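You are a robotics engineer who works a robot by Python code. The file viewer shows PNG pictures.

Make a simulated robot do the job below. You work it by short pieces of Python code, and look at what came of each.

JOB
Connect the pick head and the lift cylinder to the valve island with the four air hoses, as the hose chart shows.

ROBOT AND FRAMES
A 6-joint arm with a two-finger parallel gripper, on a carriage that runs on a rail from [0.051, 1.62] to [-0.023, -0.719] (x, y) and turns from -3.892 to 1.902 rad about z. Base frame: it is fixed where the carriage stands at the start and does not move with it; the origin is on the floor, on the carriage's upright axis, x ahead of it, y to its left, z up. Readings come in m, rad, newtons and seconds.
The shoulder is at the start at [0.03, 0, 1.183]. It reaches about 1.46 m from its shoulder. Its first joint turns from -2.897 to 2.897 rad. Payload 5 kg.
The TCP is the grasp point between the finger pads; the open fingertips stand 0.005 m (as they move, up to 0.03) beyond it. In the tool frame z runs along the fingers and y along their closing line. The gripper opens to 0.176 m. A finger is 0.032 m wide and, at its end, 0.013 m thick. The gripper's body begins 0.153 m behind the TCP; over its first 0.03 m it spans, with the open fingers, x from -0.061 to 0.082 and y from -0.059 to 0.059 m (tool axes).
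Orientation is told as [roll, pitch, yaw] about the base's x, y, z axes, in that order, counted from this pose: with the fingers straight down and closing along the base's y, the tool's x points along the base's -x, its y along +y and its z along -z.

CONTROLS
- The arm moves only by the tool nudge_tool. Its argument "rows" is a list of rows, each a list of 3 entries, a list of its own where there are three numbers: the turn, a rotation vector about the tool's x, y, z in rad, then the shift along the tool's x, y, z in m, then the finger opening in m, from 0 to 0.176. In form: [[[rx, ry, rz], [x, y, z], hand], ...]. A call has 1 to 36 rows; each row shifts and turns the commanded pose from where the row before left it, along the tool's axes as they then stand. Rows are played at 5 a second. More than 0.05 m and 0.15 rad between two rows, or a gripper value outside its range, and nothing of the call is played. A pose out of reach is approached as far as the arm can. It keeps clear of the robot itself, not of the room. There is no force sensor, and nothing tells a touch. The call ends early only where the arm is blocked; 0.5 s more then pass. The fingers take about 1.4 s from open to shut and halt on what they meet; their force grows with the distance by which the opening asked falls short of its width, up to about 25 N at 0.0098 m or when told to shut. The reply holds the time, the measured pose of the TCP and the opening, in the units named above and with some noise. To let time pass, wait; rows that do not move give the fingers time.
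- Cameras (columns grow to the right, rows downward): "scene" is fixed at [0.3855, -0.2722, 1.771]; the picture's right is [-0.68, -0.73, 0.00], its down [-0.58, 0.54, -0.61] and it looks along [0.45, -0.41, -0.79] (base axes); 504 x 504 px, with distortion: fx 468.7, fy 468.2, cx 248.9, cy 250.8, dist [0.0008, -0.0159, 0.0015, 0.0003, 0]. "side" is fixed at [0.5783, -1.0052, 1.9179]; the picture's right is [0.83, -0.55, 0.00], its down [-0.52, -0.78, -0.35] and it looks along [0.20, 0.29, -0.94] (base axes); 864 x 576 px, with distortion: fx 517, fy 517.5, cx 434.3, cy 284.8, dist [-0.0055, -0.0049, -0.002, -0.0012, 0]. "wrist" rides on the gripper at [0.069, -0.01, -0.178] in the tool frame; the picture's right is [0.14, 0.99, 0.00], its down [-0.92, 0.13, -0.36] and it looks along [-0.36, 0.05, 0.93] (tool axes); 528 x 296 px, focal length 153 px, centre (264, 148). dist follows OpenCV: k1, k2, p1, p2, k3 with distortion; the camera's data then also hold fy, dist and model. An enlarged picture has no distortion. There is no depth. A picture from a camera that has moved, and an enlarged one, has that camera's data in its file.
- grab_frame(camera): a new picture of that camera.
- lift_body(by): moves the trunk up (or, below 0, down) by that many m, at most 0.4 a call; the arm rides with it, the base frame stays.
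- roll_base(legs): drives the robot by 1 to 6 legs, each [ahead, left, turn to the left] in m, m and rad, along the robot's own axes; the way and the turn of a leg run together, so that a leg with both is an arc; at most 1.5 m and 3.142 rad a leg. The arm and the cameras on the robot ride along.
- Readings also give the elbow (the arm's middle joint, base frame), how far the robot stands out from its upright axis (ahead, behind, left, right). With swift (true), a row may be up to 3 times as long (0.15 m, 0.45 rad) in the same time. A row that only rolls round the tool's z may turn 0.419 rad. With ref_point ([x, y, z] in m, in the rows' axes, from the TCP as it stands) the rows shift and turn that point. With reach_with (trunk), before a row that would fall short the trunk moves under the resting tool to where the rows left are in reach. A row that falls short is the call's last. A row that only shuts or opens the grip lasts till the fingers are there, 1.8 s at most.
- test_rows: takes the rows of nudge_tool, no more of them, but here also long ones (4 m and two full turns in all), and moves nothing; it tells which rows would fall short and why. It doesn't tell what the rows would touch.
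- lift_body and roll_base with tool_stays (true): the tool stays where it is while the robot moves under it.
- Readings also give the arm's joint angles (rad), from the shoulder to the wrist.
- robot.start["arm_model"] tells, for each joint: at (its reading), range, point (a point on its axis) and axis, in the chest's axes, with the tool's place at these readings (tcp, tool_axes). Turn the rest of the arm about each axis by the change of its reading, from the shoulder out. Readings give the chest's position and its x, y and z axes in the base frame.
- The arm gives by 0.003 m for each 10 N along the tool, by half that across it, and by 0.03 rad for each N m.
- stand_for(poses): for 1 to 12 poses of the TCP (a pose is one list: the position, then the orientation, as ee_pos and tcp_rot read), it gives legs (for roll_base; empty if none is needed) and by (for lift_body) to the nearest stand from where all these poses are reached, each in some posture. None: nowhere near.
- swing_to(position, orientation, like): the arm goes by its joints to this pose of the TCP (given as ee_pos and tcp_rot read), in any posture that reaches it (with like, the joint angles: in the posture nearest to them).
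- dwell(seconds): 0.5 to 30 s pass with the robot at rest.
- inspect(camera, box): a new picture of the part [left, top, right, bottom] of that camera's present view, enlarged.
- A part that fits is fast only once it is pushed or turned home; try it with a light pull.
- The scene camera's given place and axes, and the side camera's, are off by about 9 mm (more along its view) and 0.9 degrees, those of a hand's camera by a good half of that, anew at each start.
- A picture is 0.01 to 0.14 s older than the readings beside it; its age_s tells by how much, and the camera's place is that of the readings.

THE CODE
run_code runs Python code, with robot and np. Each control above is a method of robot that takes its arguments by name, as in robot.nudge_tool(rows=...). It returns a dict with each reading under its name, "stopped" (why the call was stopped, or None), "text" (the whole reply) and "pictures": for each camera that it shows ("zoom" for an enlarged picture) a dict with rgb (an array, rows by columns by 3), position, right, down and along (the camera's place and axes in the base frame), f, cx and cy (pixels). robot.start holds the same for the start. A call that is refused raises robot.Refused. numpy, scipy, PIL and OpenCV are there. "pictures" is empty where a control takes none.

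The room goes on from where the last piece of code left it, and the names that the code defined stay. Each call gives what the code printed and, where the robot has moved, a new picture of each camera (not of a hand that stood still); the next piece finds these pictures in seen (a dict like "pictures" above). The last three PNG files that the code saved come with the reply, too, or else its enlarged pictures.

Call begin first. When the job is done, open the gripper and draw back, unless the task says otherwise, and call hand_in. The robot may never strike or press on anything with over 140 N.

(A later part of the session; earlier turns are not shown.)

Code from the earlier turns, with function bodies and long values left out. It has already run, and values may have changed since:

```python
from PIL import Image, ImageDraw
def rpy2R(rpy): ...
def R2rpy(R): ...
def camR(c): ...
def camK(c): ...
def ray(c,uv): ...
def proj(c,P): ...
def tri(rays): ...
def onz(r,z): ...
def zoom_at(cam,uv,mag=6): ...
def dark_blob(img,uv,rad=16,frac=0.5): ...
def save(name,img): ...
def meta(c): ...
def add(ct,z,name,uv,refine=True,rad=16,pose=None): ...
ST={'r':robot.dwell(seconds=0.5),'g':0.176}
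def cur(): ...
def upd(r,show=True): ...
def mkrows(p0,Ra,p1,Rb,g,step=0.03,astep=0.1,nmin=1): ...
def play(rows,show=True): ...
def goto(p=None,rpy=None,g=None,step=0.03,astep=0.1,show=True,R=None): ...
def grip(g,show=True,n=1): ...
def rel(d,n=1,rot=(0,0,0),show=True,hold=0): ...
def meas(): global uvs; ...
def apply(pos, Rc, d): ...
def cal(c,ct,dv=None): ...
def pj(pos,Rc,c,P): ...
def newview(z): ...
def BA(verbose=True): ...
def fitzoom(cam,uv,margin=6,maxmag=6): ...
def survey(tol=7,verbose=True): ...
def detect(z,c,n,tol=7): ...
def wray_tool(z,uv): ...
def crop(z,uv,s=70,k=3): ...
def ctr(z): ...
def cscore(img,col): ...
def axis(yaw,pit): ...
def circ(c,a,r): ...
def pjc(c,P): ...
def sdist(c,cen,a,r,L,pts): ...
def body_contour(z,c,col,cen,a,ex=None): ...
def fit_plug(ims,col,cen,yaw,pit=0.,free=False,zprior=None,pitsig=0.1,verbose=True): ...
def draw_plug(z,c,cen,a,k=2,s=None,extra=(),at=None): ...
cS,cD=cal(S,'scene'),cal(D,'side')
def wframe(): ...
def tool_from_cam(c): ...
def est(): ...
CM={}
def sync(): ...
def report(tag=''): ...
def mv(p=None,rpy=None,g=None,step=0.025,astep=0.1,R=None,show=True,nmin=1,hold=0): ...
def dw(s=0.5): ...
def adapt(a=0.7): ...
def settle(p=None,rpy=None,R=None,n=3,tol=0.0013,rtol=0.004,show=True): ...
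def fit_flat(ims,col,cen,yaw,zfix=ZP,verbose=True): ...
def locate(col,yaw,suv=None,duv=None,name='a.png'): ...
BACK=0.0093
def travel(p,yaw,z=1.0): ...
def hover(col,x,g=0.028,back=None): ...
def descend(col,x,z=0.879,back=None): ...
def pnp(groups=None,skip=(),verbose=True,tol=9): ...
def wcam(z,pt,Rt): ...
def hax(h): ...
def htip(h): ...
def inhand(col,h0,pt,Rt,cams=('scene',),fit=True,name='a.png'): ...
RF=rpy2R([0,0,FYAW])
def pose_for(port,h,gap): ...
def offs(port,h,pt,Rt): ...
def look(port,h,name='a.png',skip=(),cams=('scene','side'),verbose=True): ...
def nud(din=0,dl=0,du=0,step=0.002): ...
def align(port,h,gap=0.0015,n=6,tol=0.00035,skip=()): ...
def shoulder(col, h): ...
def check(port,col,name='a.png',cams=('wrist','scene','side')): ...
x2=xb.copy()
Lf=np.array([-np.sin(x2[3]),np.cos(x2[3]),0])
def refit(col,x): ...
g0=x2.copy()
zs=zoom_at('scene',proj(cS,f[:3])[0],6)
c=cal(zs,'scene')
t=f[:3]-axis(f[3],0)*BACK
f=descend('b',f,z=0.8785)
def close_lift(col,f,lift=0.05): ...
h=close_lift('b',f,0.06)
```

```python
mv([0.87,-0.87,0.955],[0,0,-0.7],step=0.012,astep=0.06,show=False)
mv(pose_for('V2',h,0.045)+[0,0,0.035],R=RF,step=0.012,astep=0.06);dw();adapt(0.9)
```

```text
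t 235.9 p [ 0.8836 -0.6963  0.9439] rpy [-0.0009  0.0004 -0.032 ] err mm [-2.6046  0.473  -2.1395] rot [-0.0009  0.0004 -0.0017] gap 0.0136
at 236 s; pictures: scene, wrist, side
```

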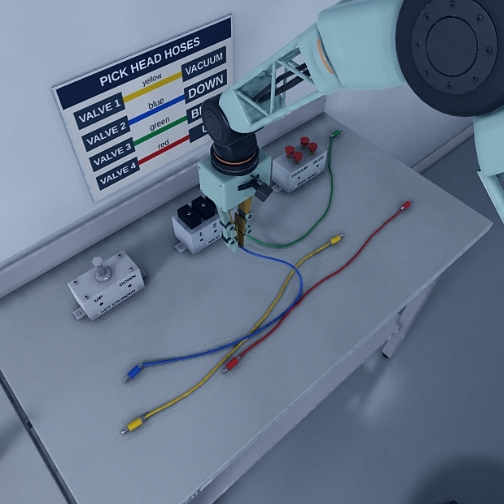

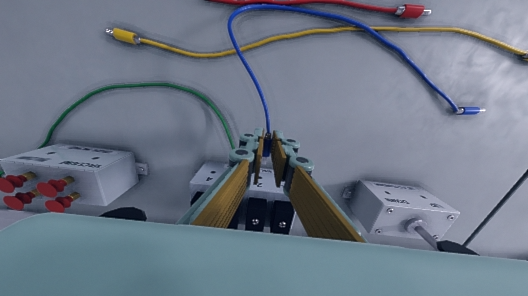

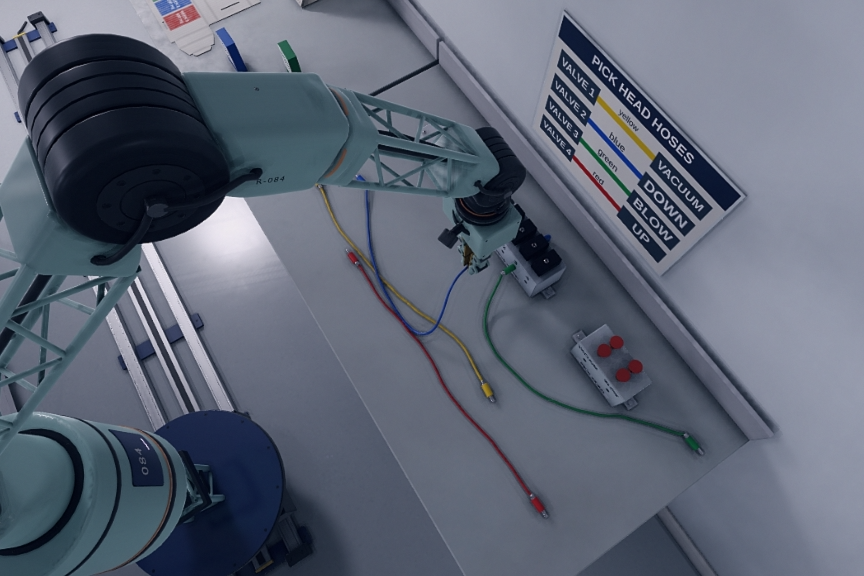

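```python
def approach(port,col,h,skip=()):
    mv(pose_for(port,h,0.03)+[0,0,0.003],R=RF,step=0.008,show=False)
    settle(pose_for(port,h,0.012),R=RF)
    o,pt,Rt=look(port,h,cams=(),name=None,skip=skip);s=shoulder(col,h);print('slip',round(s,5))
    nud(-0.004-o[0],-o[1]*0.8,-o[2]*0.8)
    o=align(port,h,skip=skip)
    o,pt,Rt=look(port,h,cams=(),name='a.png',verbose=False,skip=skip)
    return o
def enter(port,col,h,o,skip=()):
    nud(0.001-o[0]);o,pt,Rt=look(port,h,cams=(),name='b.png',verbose=False,skip=skip)
    nud(0.003);o,pt,Rt=look(port,h,cams=(),name='c.png',verbose=False,skip=skip);print('slip',round(shoulder(col,h),5))
    return o
DONE=['V3']
o=approach('V2','b',h,skip=DONE)
o=enter('V2','b',h,o,skip=DONE)
def strip(*names):
    save('strip.png',np.hstack([np.array(Image.open(n)) for n in names]))
    import os
    for n in names: os.remove(n)
strip('a.png','b.png','c.png')
```

```text
settled(2) t 241.0 p [ 0.9192 -0.6986  0.9107] rpy [ 0.0015 -0.0007 -0.0334] err mm [ 0.014  -0.8622 -0.3426] rot [ 0.0015 -0.0007 -0.0031] gap 0.0136
pnp ['UP', 'DOWN', 'cFL', 'cFR', 'cBR', 'V4', 's1', 's2', 'VAC', 'BLOW'] res [0.2 0.3 0.1 0.5 0.4 0.1 0.4 0.3 0.4 0.3] tool [ 0.9197 -0.6988  0.9105] [ 0.0012 -0.0012 -0.0324]
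tip rel. port mm (in,left,up) [-11.4324  -1.05    -0.488 ] rot [ 0.0012 -0.0013 -0.0021] cmd [-12.   0.   0.] gap 0.0136
slip 0.00015
tip rel. port mm (in,left,up) [-3.7531 -1.0173  0.584 ] rot [ 0.0005 -0.0004 -0.0022] cmd [-4.5676  0.84    0.3904] gap 0.0136
tip rel. port mm (in,left,up) [-2.8102 -0.3635 -0.8554] rot [ 0.0019 -0.0015 -0.0019] cmd [-2.7651  1.6029 -0.0475] gap 0.0136
tip rel. port mm (in,left,up) [-2.2792  0.4025  0.4828] rot [ 0.0006 -0.     -0.0022] cmd [-1.717   1.8756  0.594 ] gap 0.0136
tip rel. port mm (in,left,up) [-1.4826 -0.3546  0.4677] rot [ 0.0004 -0.0012 -0.0021] cmd [-1.0937  1.5738  0.2319] gap 0.0136
tip rel. port mm (in,left,up) [-1.4504 -0.3719 -0.6477] rot [ 0.0006 -0.0015 -0.0021] cmd [-1.1076  1.8397 -0.1188] gap 0.0136
tip rel. port mm (in,left,up) [-2.0883  0.2704  0.0861] rot [ 0.0017 -0.0014 -0.0019] cmd [-1.1472  2.1186  0.3669] gap 0.0136
tip rel. port mm (in,left,up) [-2.0885  0.2705  0.0864] rot [ 0.0017 -0.0014 -0.0019] cmd [-1.1472  2.1186  0.3669] gap 0.0136
tip rel. port mm (in,left,up) [0.3765 0.8029 0.269 ] rot [ 0.001  -0.0015 -0.0021] cmd [1.9413 2.1186 0.3669] gap 0.0136
tip rel. port mm (in,left,up) [ 3.4815 -0.0366 -0.0484] rot [0.0033 0.006  0.    ] cmd [4.9413 2.1186 0.3669] gap 0.0136
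slip 5e-05
at 250 s; pictures: scene, wrist, side, strip.png
```

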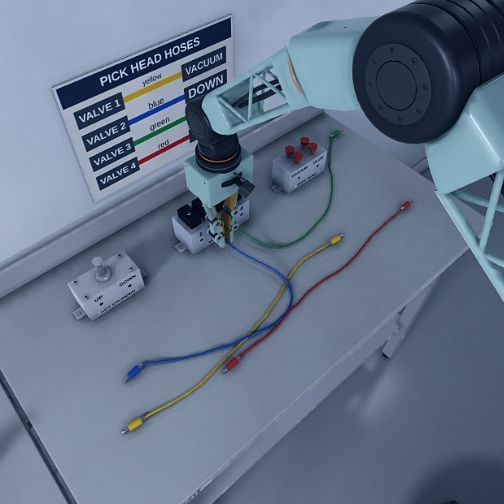

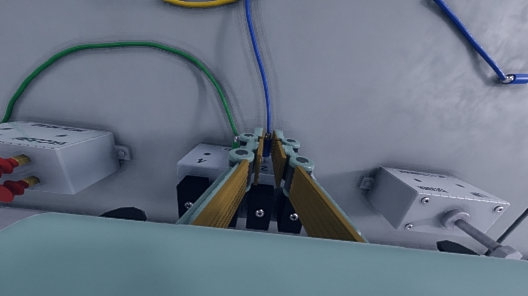

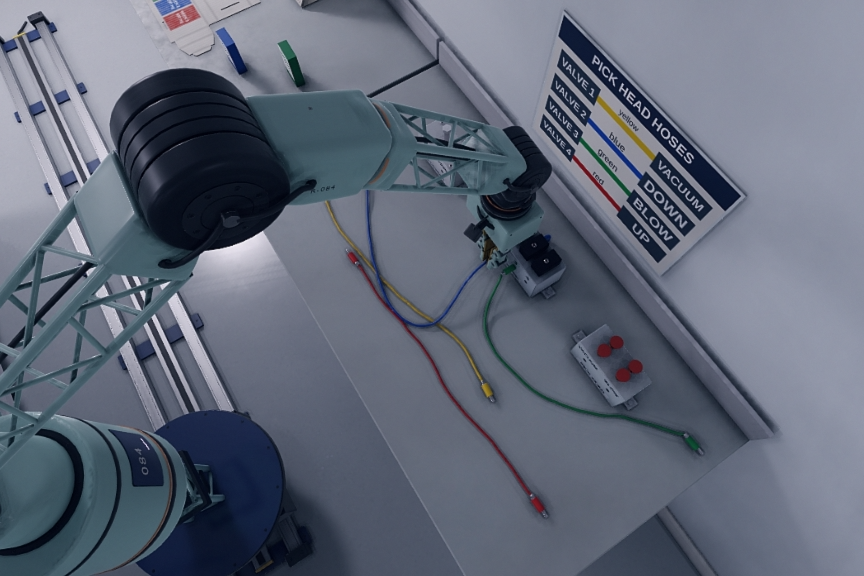

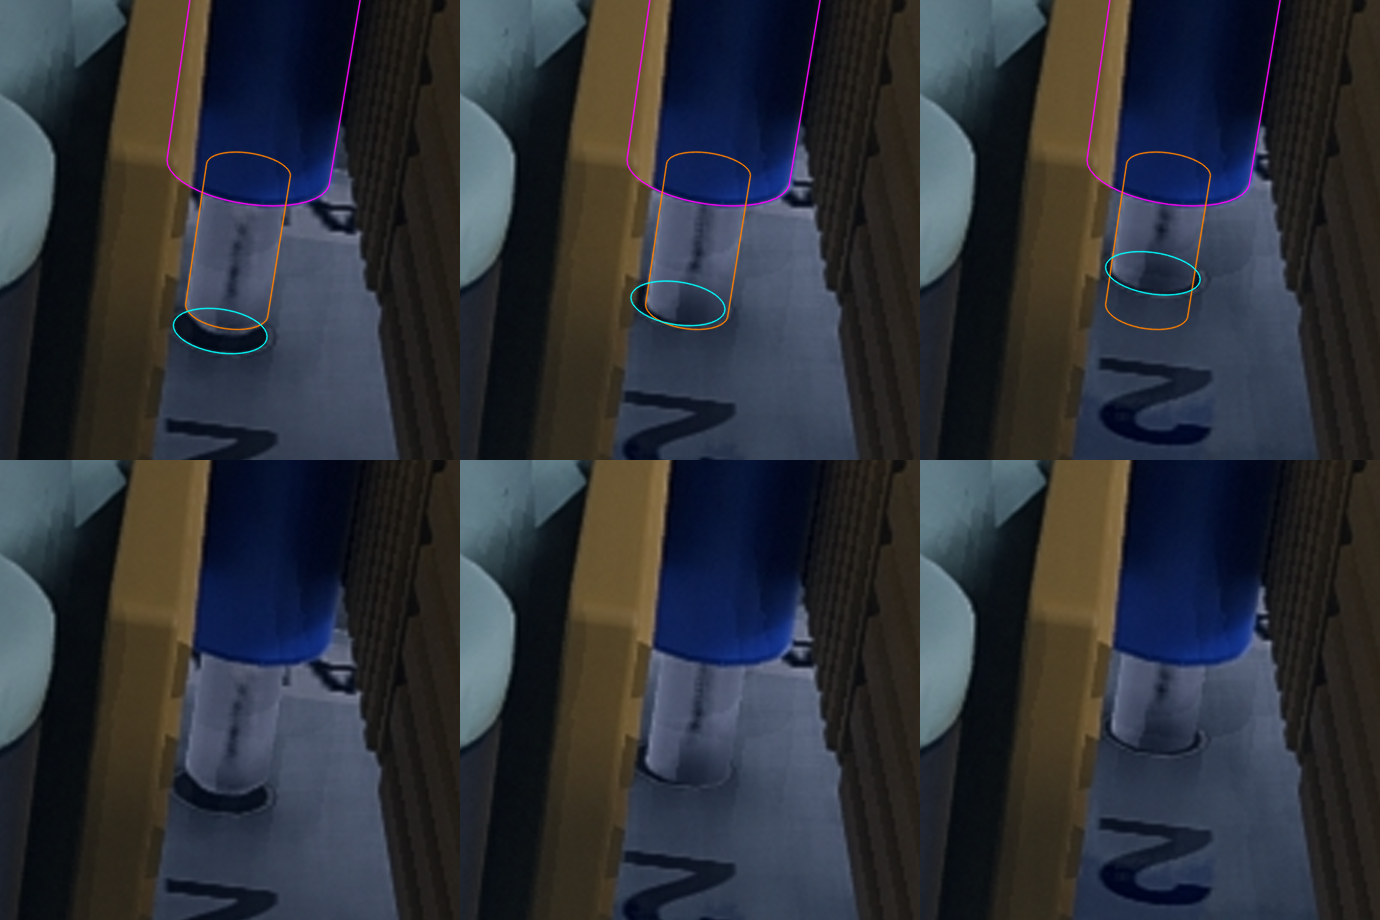

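```python
def depth(port,col,h,skip):
    o,pt,Rt=look(port,h,name=None,verbose=False,skip=skip);s=shoulder(col,h)-0.00015
    c=offs(port,h,CM['p'],CM['R'])[0]
    print('    depth %.2f slip %.2f lag %.2f'%((o[0]-s)*1000,s*1000,(c-o[0])*1000));return o[0]-s,c-o[0],s
def home(port,col,h,skip=()):
    skip=list(skip)+[port]
    d,lag0,s=depth(port,col,h,skip);lag0=min(max(lag0,-0.001),0.0015)
    nud(0.006);d,lag,s=depth(port,col,h,skip)
    for i in range(7):
        dp=d;nud(0.0025 if d<0.0125 else 0.0018);d,lag,s=depth(port,col,h,skip)
        if d>0.0127 and abs(d-dp)<0.0004 and lag-lag0>0.0033: break
        if lag-lag0>0.0075 or s>0.003: print('STALL');return False
    if d<0.0127: print('NOT HOME');return False
    dh=d
    nud(-(lag-lag0)-0.003);d,lag,s=depth(port,col,h,skip);ok=d>dh-0.0005
    print('pull test', 'held' if ok else 'MOVED')
    nud(0.0065);d,lag,s=depth(port,col,h,skip)
    nud(-(lag-lag0));d,lag,s=depth(port,col,h,skip)
    return ok and d>0.0127
def release(port,col):
    grip(0.022,n=2);dw()
    nud(-0.003)
    mv(CM['p']+[0,0,0.03],step=0.006,show=False)
    mv(CM['p']+[-0.05,0,0.05],step=0.015,show=False);dw();adapt(0.8)
    DONE.append(port);check(port,col)
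ok=home('V2','b',h,DONE);print(ok)
if ok: release('V2','b')
```

```text
tip rel. port mm (in,left,up) [ 3.4816 -0.0376 -0.0482] rot [0.0033 0.006  0.    ] cmd [4.9413 2.1186 0.3669] gap 0.0136
    depth 3.58 slip -0.10 lag 1.46
tip rel. port mm (in,left,up) [7.813  0.0519 0.2252] rot [ 0.001  0.008 -0.002] cmd [10.9413  2.1186  0.3669] gap 0.0136
    depth 7.91 slip -0.10 lag 3.13
tip rel. port mm (in,left,up) [9.014  0.0752 0.061 ] rot [ 0.0013  0.0156 -0.0031] cmd [13.4413  2.1186  0.3669] gap 0.0136
    depth 9.11 slip -0.10 lag 4.43
tip rel. port mm (in,left,up) [11.5911  0.0453  0.1318] rot [ 0.001   0.0105 -0.0026] cmd [15.9413  2.1186  0.3669] gap 0.0136
    depth 11.59 slip 0.00 lag 4.35
tip rel. port mm (in,left,up) [13.3137  0.1309 -0.0769] rot [ 0.0015  0.0151 -0.0022] cmd [18.4413  2.1186  0.3669] gap 0.0136
    depth 13.31 slip 0.00 lag 5.13
tip rel. port mm (in,left,up) [13.2798  0.0731  0.1119] rot [-0.0002  0.0176 -0.0034] cmd [20.2413  2.1186  0.3669] gap 0.0136
    depth 13.28 slip 0.00 lag 6.96
tip rel. port mm (in,left,up) [13.184   0.0779  0.2973] rot [-0.0004  0.0011 -0.0033] cmd [11.7394  2.1186  0.3669] gap 0.0136
    depth 13.18 slip 0.00 lag -1.44
pull test held
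tip rel. port mm (in,left,up) [13.2627  0.0694  0.1322] rot [ 0.0008  0.0141 -0.0024] cmd [18.2394  2.1186  0.3669] gap 0.0136
    depth 13.26 slip 0.00 lag 4.98
tip rel. port mm (in,left,up) [13.3384  0.1322 -0.0571] rot [ 0.0006  0.0058 -0.0028] cmd [14.7223  2.1186  0.3669] gap 0.0136
    depth 13.34 slip 0.00 lag 1.38
True
t 261.1 pos [0.9467, -0.698, 0.9105] rot [0.0, 0.008, -0.035] gap 0.0226
at 266 s; pictures: scene, wrist, side, a.png
```

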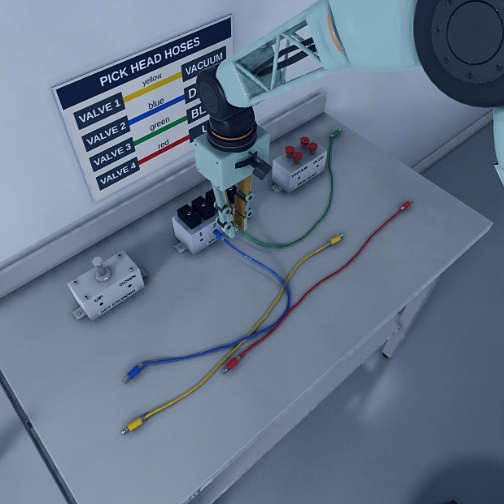

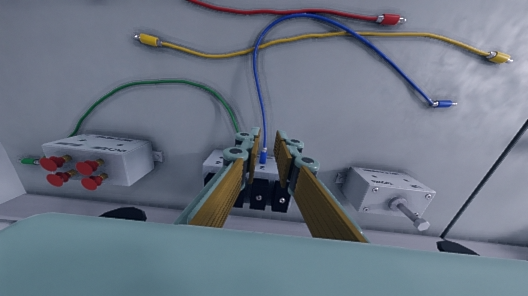

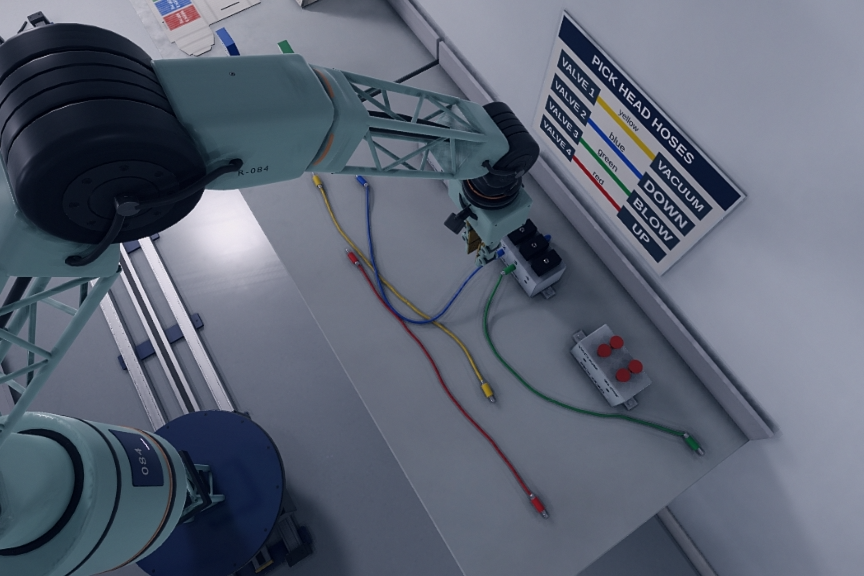

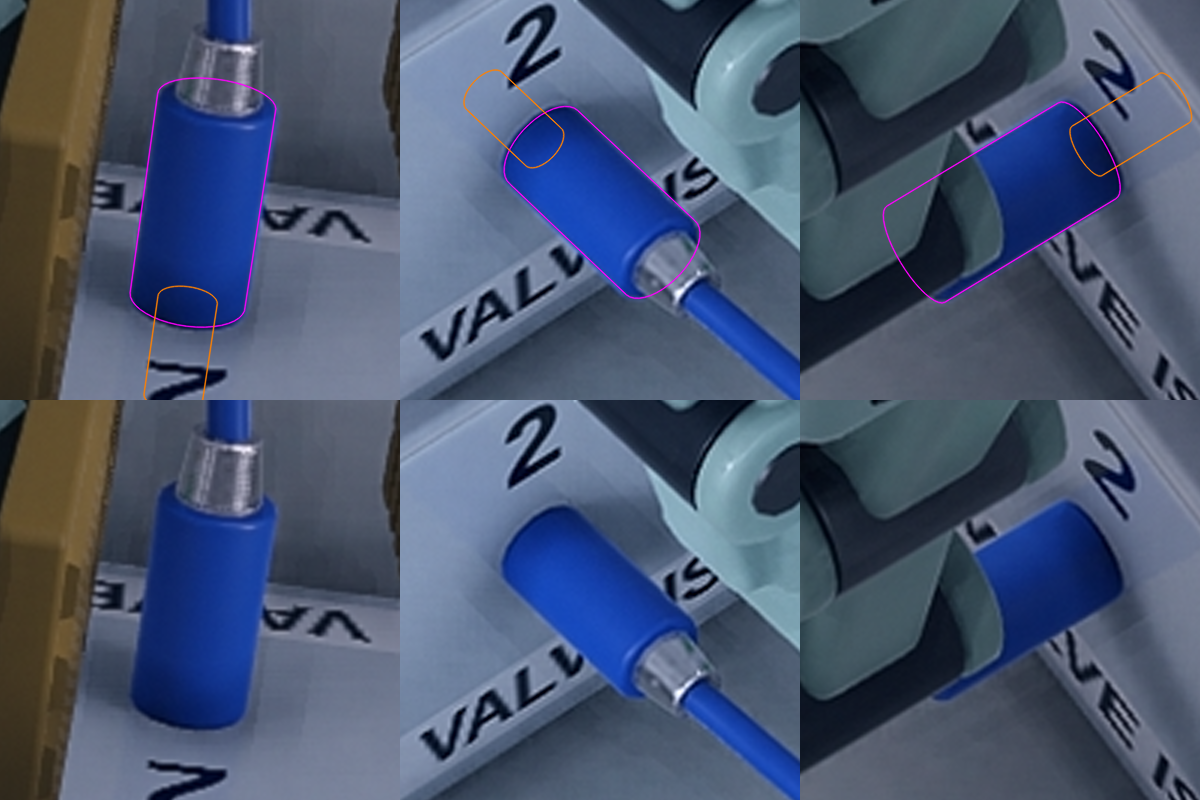

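```python
x=locate('y',-1.73,(335,240),(487,390),name=None)
f=hover('y',x,g=0.024)
x2=x.copy();x2[:2]=(x[:2]+f[:2])/2;x2[3]=(x[3]+f[3])/2
print(np.linalg.norm(x[:2]-f[:2]),x[3]-f[3])
assert np.linalg.norm(x[:2]-f[:2])<0.003 and abs(x[3]-f[3])<0.06
f=descend('y',x2,z=0.8785)
```

```text
y [ 0.7655 -0.9177  0.858  -1.7118  0.    ] med 0.19
settled(2) t 276.1 p [ 0.7662 -0.909   0.9136] rpy [-0.0009  0.006  -1.7063] err mm [-0.6169 -0.4749 -1.4131] rot [0.006  0.0001 0.0056] gap 0.0233
y [ 0.7661 -0.9175  0.8577 -1.713   0.    ] med 0.25
0.0006600794621803637 0.0011817584576374607
settled(1) t 278.4 p [ 0.768  -0.9089  0.8923] rpy [ 0.0009 -0.0073 -1.7152] err mm [ 0.9433 -0.5072  0.3029] rot [-0.0073  0.0002 -0.0027] gap 0.0233
 t 279.7 p [ 0.7686 -0.9092  0.8788] rpy [ 0.0009 -0.0065 -1.7148] err mm [ 1.5238 -0.8366  0.2746] rot [-0.0065  0.     -0.0023] gap 0.0233
y [ 0.7672 -0.9178  0.8577 -1.7129  0.    ] med 0.28
plug in tool [-0.0087 -0.001   0.0215] dyaw 0.0018674638804652144
at 280 s; pictures: scene, wrist, side, a.png, b.png
```

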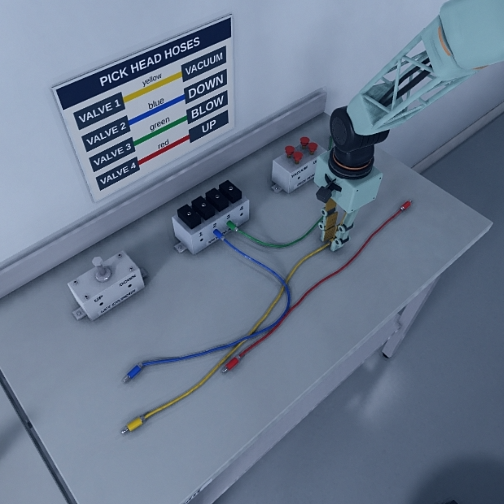

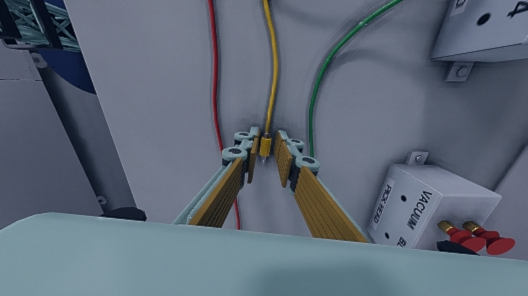

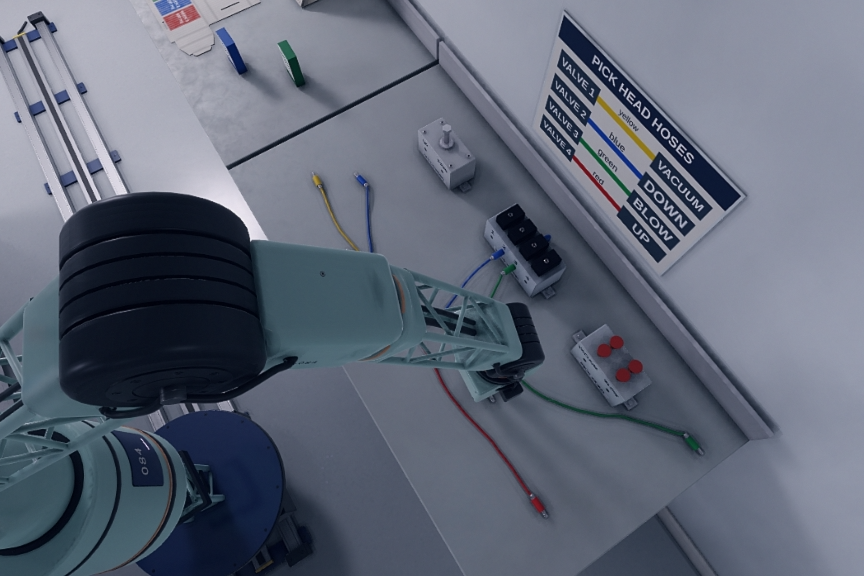

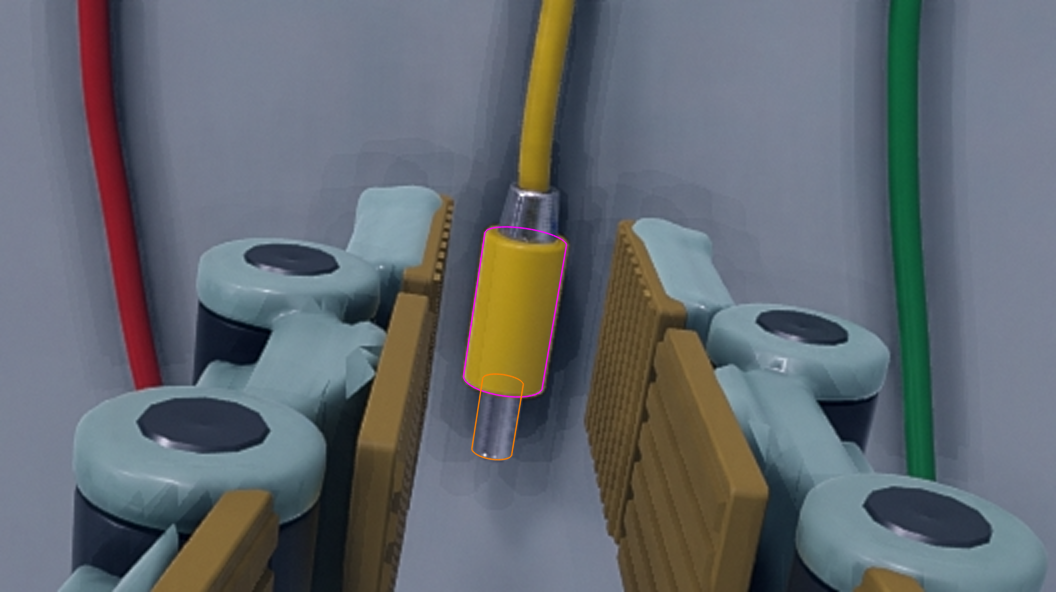

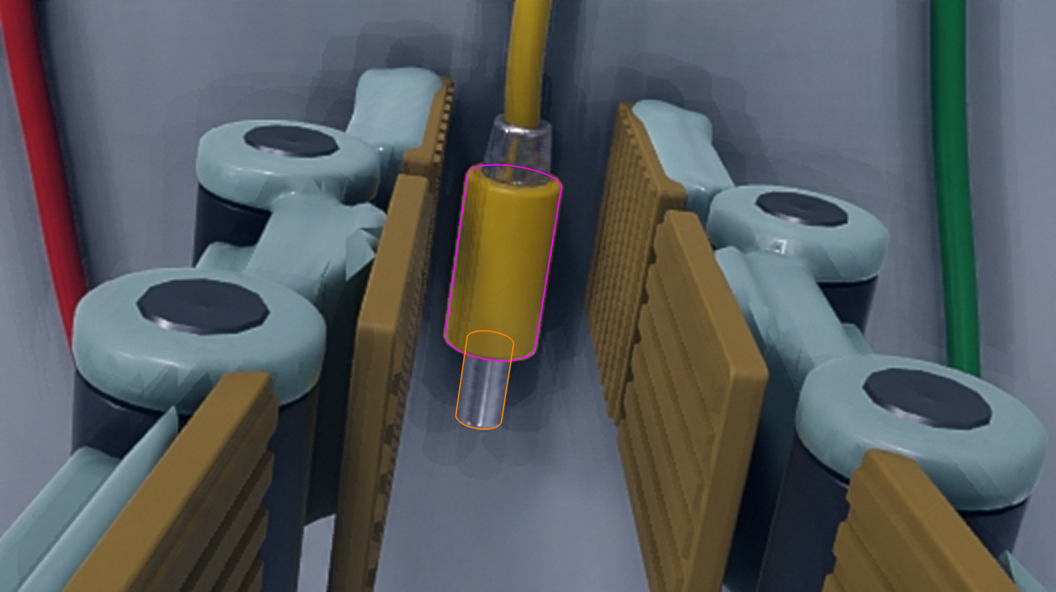

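```python
h=close_lift('y',f,0.025)
mv([0.79,-1.10,0.905],[0,0,-1.5],step=0.012);dw()
```

```text
t 280.7 pos [0.7677, -0.9098, 0.878] rot [0.001, -0.004, -1.714] gap 0.0135  
pnp ['VAC', 'BLOW'] res [0.2 0.3] tool [ 0.7683 -0.9101  0.8774] [ 0.001  -0.0039 -1.7149]
h0 [-0.0078  0.0005  0.0197  0.      0.    ]
inhand [-0.0084  0.0006  0.0196  0.      0.    ] tip [-0.034   0.0006  0.0196]
 t 286.7 p [ 0.7892 -1.1014  0.9041] rpy [ 0.0004 -0.0033 -1.5057] err mm [-0.8003 -1.3643 -0.8879] rot [-0.0033 -0.0006 -0.0057] gap 0.0135
at 287 s; pictures: scene, wrist, side, c.png
```

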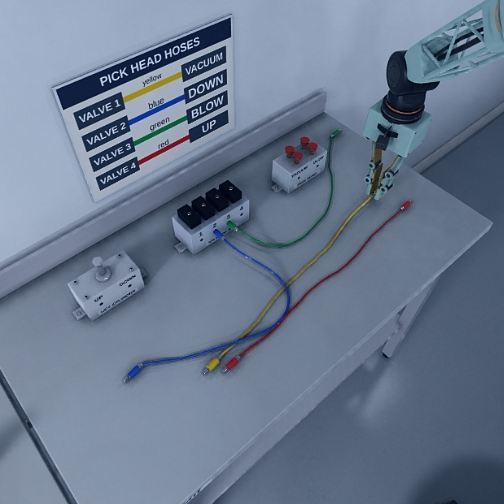

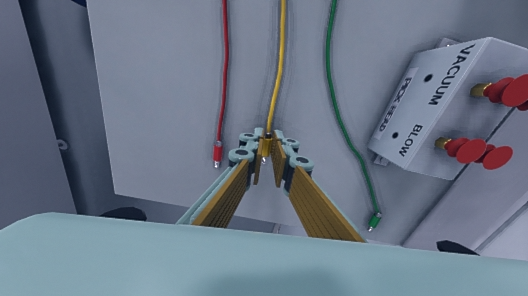

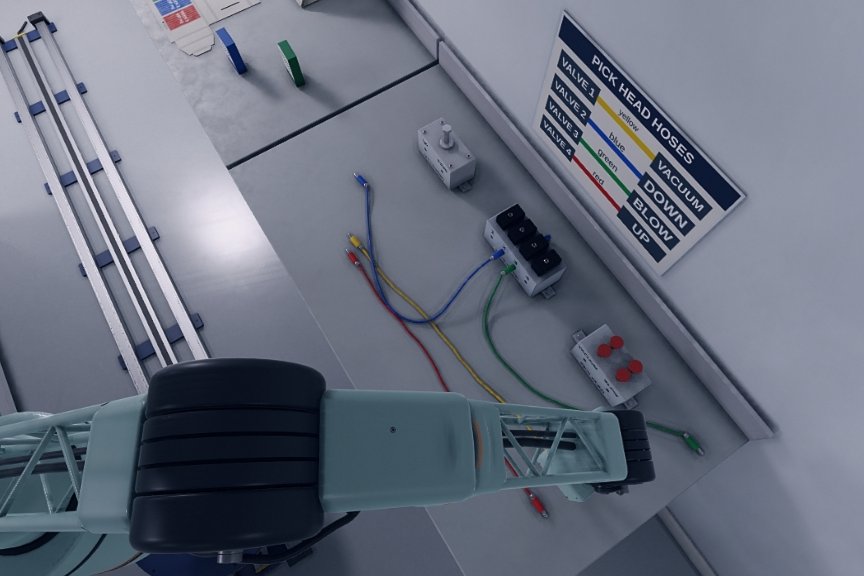

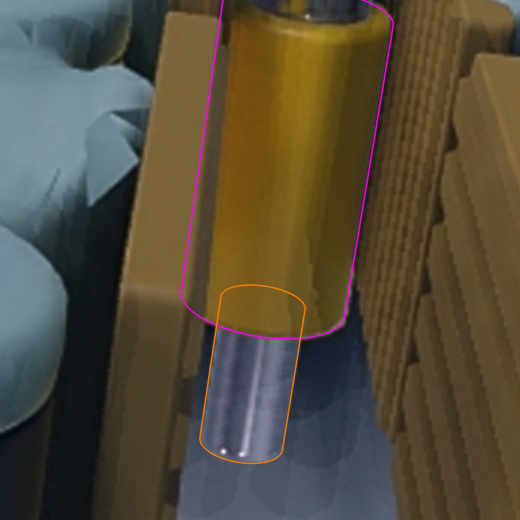

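```python
mv([0.81,-1.23,0.905],[0,0,-1.45],step=0.006);dw()
zd=zoom_at('side',(400,285),4)
```

```text
t 292.0 p [ 0.8105 -1.2309  0.906 ] rpy [ 0.0025 -0.0001 -1.4497] err mm [ 0.5125 -0.9153  0.9609] rot [ 0.0002 -0.0024  0.0003] gap 0.0135
at 292 s; pictures: scene, wrist, side, 871_zoom.png
```

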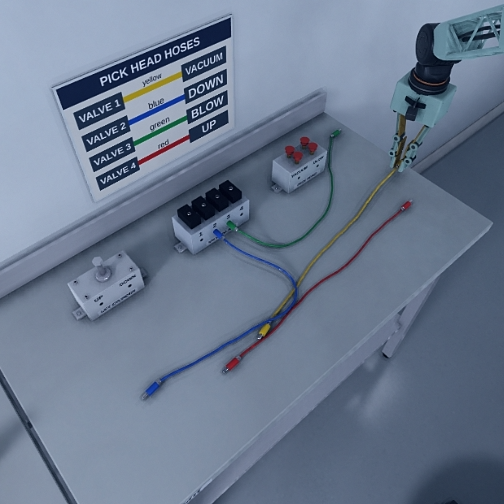

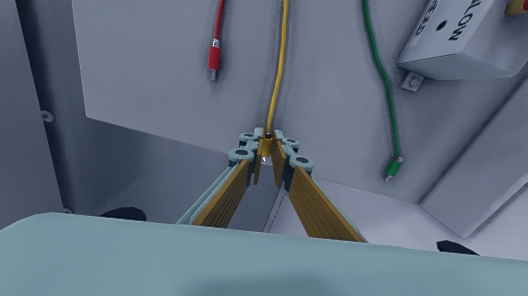

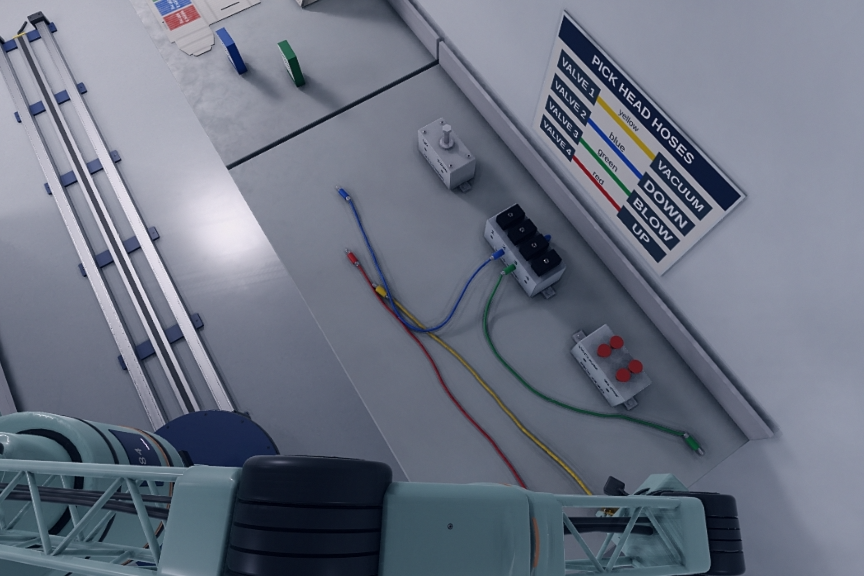

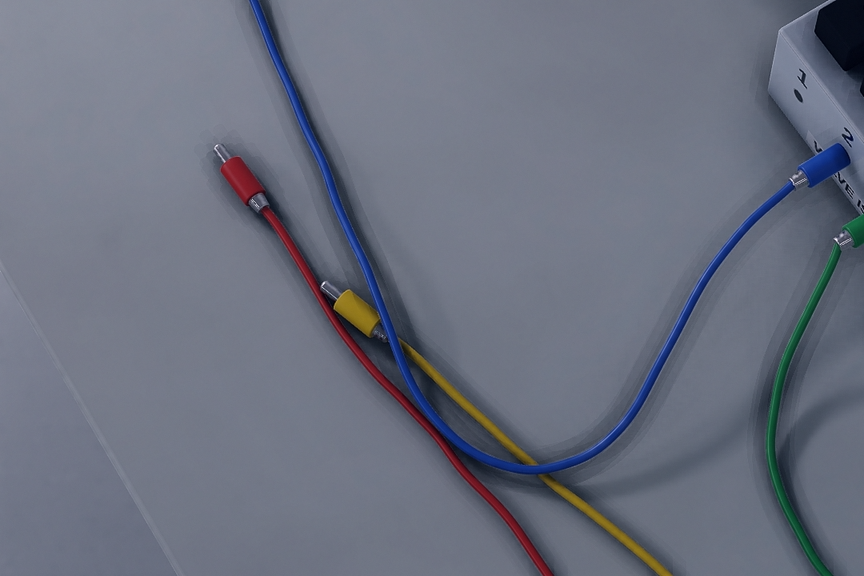

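```python
mv([0.825,-1.27,0.905],step=0.004);dw()
zd=zoom_at('side',(410,295),4)
```

```text
t 295.1 p [ 0.8245 -1.2704  0.9064] rpy [ 0.0029 -0.0025 -1.4513] err mm [-0.5267 -0.3873  1.3962] rot [-0.0022 -0.0032 -0.0013] gap 0.0135
at 296 s; pictures: scene, wrist, side, 876_zoom.png
```

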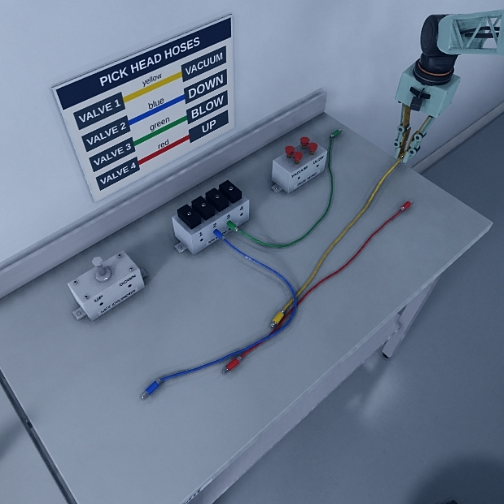

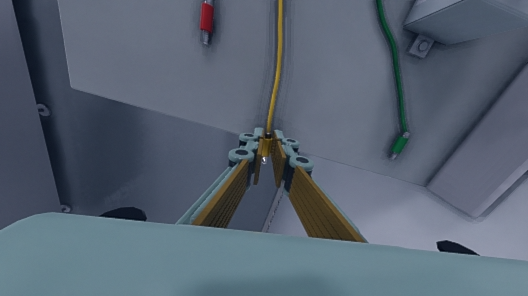

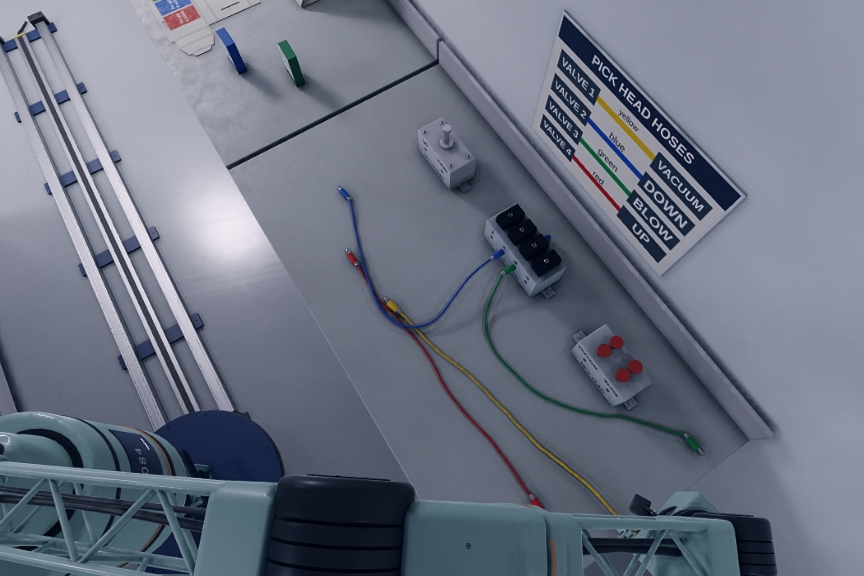

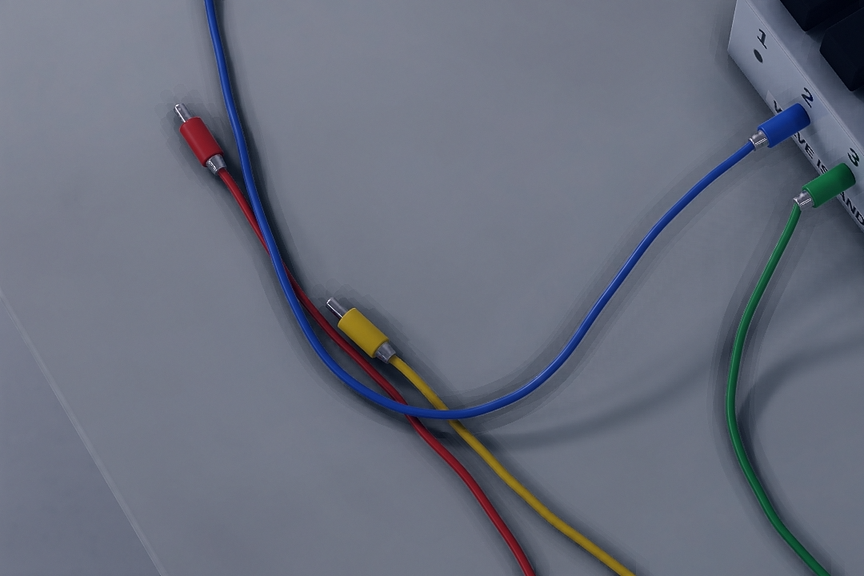

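```python
mv([0.84,-1.17,0.93],[0,0,-1.10],step=0.01,astep=0.05);dw()
pt,Rt=pnp();h2=inhand('y',h,pt,Rt,cams=('scene',),fit=False)
```

```text
t 298.2 p [ 0.8421 -1.1711  0.9307] rpy [-0.0069  0.0023 -1.1037] err mm [ 2.1418 -1.1464  0.6858] rot [-0.001   0.0072 -0.0037] gap 0.0135
pnp ['VAC', 'BLOW'] res [0.3 0.5] tool [ 0.8412 -1.1714  0.9303] [-0.0023 -0.0067 -1.1051]
inhand [-0.0084  0.0006  0.0196  0.      0.    ] tip [-0.034   0.0006  0.0196]
at 299 s; pictures: scene, wrist, side, a.png
```

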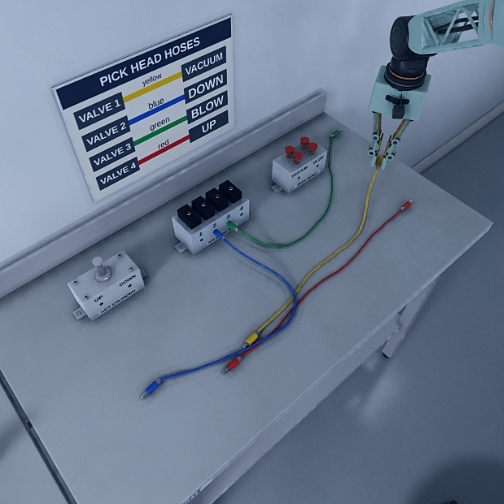

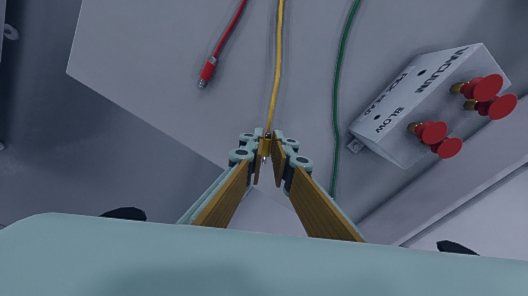

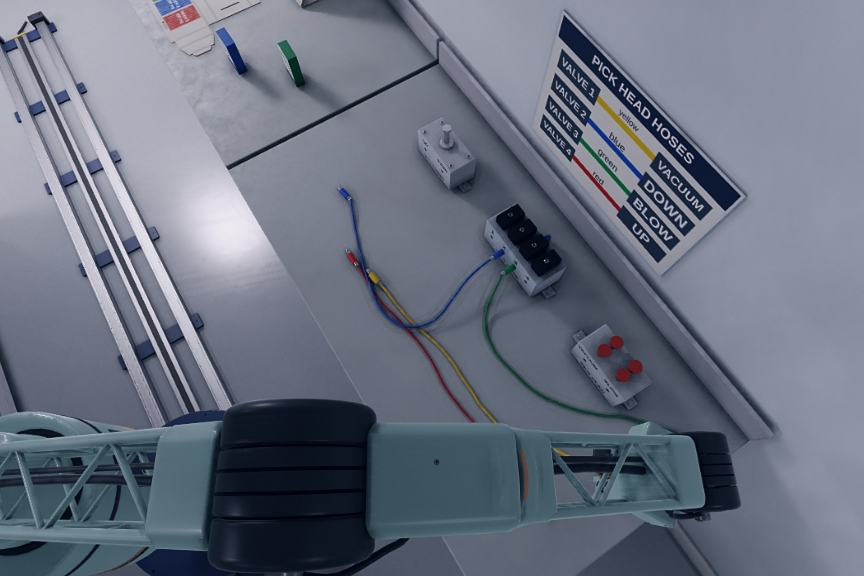

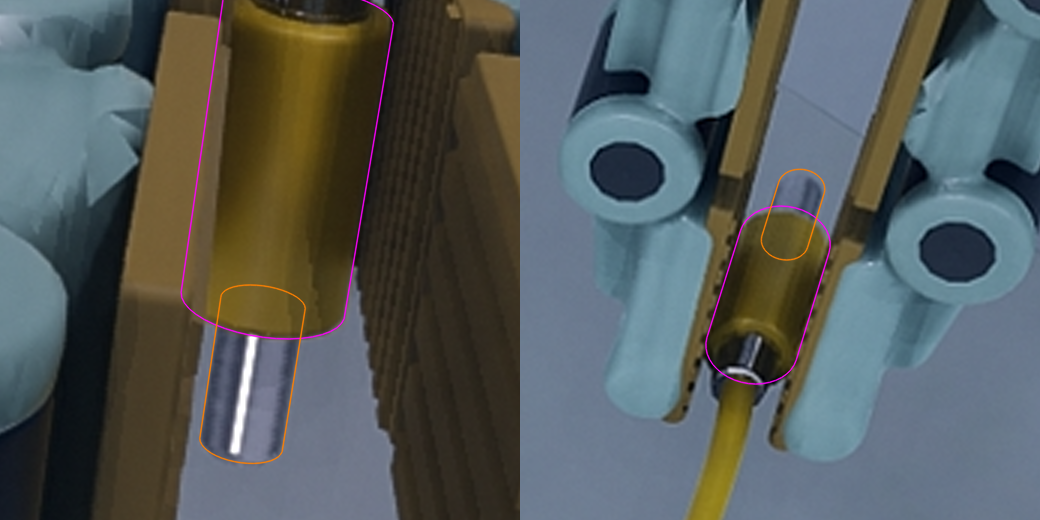

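```python
h=np.array([-0.0086,0.0006,0.0202,0,0])
mv([0.88,-1.17,0.95],[0,0,0.1],step=0.01,astep=0.05,show=False)
mv([0.88,-1.08,0.95],[0,0,0.1],step=0.008);dw()
```

```text
t 307.1 p [ 0.8798 -1.0811  0.9496] rpy [-0.0035  0.0045  0.1012] err mm [-0.1651 -1.1247 -0.4237] rot [-0.0039  0.0041  0.0012] gap 0.0135
at 308 s; pictures: scene, wrist, side
```

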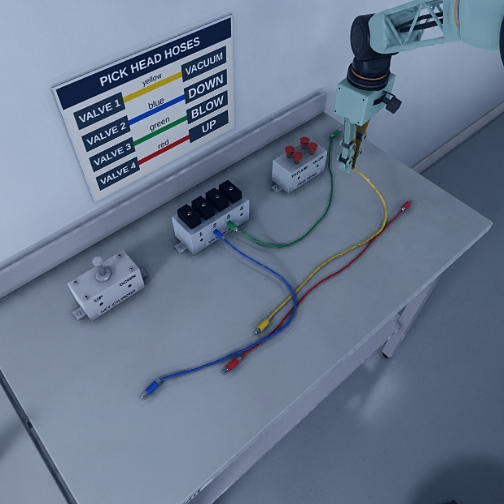

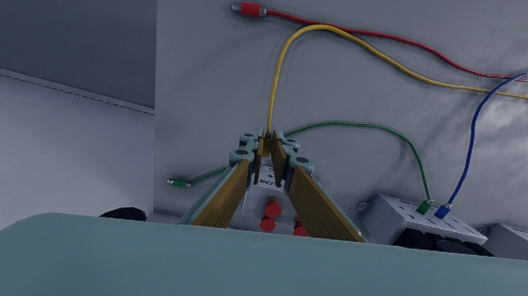

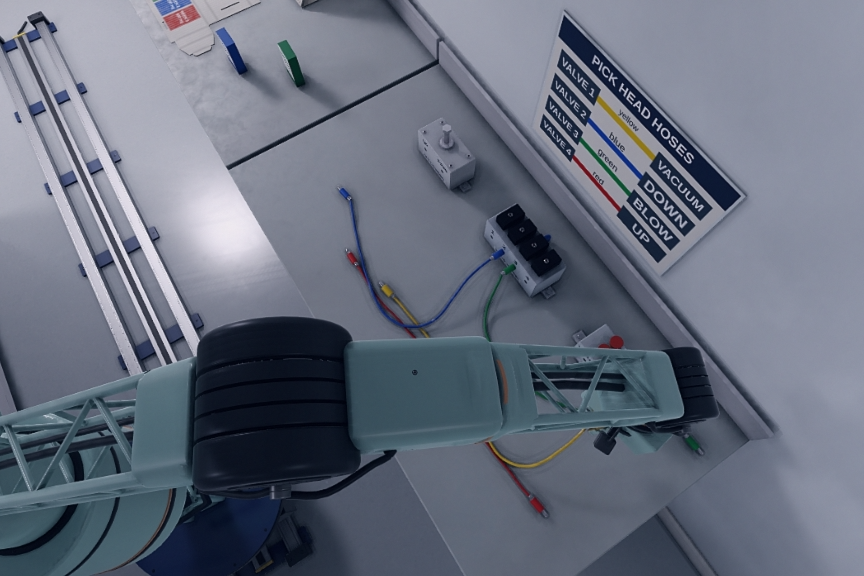

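```python
mv(pose_for('VAC',h,0.04)+[0,0,0.02],R=RF,step=0.008,astep=0.05);dw();adapt(0.9)
o=approach('VAC','y',h,skip=DONE)
o=enter('VAC','y',h,o,skip=DONE)
strip('a.png','b.png','c.png')
```

```text
t 310.6 p [ 0.8842 -0.982   0.931 ] rpy [-0.0009  0.0035 -0.0276] err mm [0.8536 0.1467 0.3221] rot [-0.0008  0.0035  0.0027] gap 0.0135
settled(2) t 315.6 p [ 0.9111 -0.9843  0.9116] rpy [ 0.0068 -0.0012 -0.0354] err mm [-0.2634 -1.3065  0.9215] rot [ 0.0067 -0.0014 -0.0051] gap 0.0135
pnp ['V1', 'V4', 'VAC', 'BLOW'] res [0.  0.1 0.1 0.2] tool [ 0.9116 -0.9843  0.9114] [ 0.0071 -0.0012 -0.0358]
tip rel. port mm (in,left,up) [-11.7154  -1.3786   0.7743] rot [ 0.0071 -0.0015 -0.0055] cmd [-12.   0.   0.] gap 0.0135
slip 5e-05
tip rel. port mm (in,left,up) [-3.7076 -0.0568  0.3722] rot [ 0.0062 -0.0021 -0.0058] cmd [-4.2846  1.1029 -0.6195] gap 0.0135
tip rel. port mm (in,left,up) [-2.2319  0.0284  0.2186] rot [ 0.0062 -0.0037 -0.0058] cmd [-2.5186  1.1455 -0.8986] gap 0.0135
tip rel. port mm (in,left,up) [-2.2327  0.0256  0.2214] rot [ 0.0062 -0.0037 -0.0058] cmd [-2.5186  1.1455 -0.8986] gap 0.0135
tip rel. port mm (in,left,up) [0.9779 0.1354 0.5162] rot [ 0.0054 -0.0027 -0.0072] cmd [ 0.7142  1.1455 -0.8986] gap 0.0135
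tip rel. port mm (in,left,up) [3.3197 0.1141 0.5431] rot [ 0.0051 -0.0021 -0.0073] cmd [ 3.7142  1.1455 -0.8986] gap 0.0135
slip -5e-05
at 321 s; pictures: scene, wrist, side, strip.png
```

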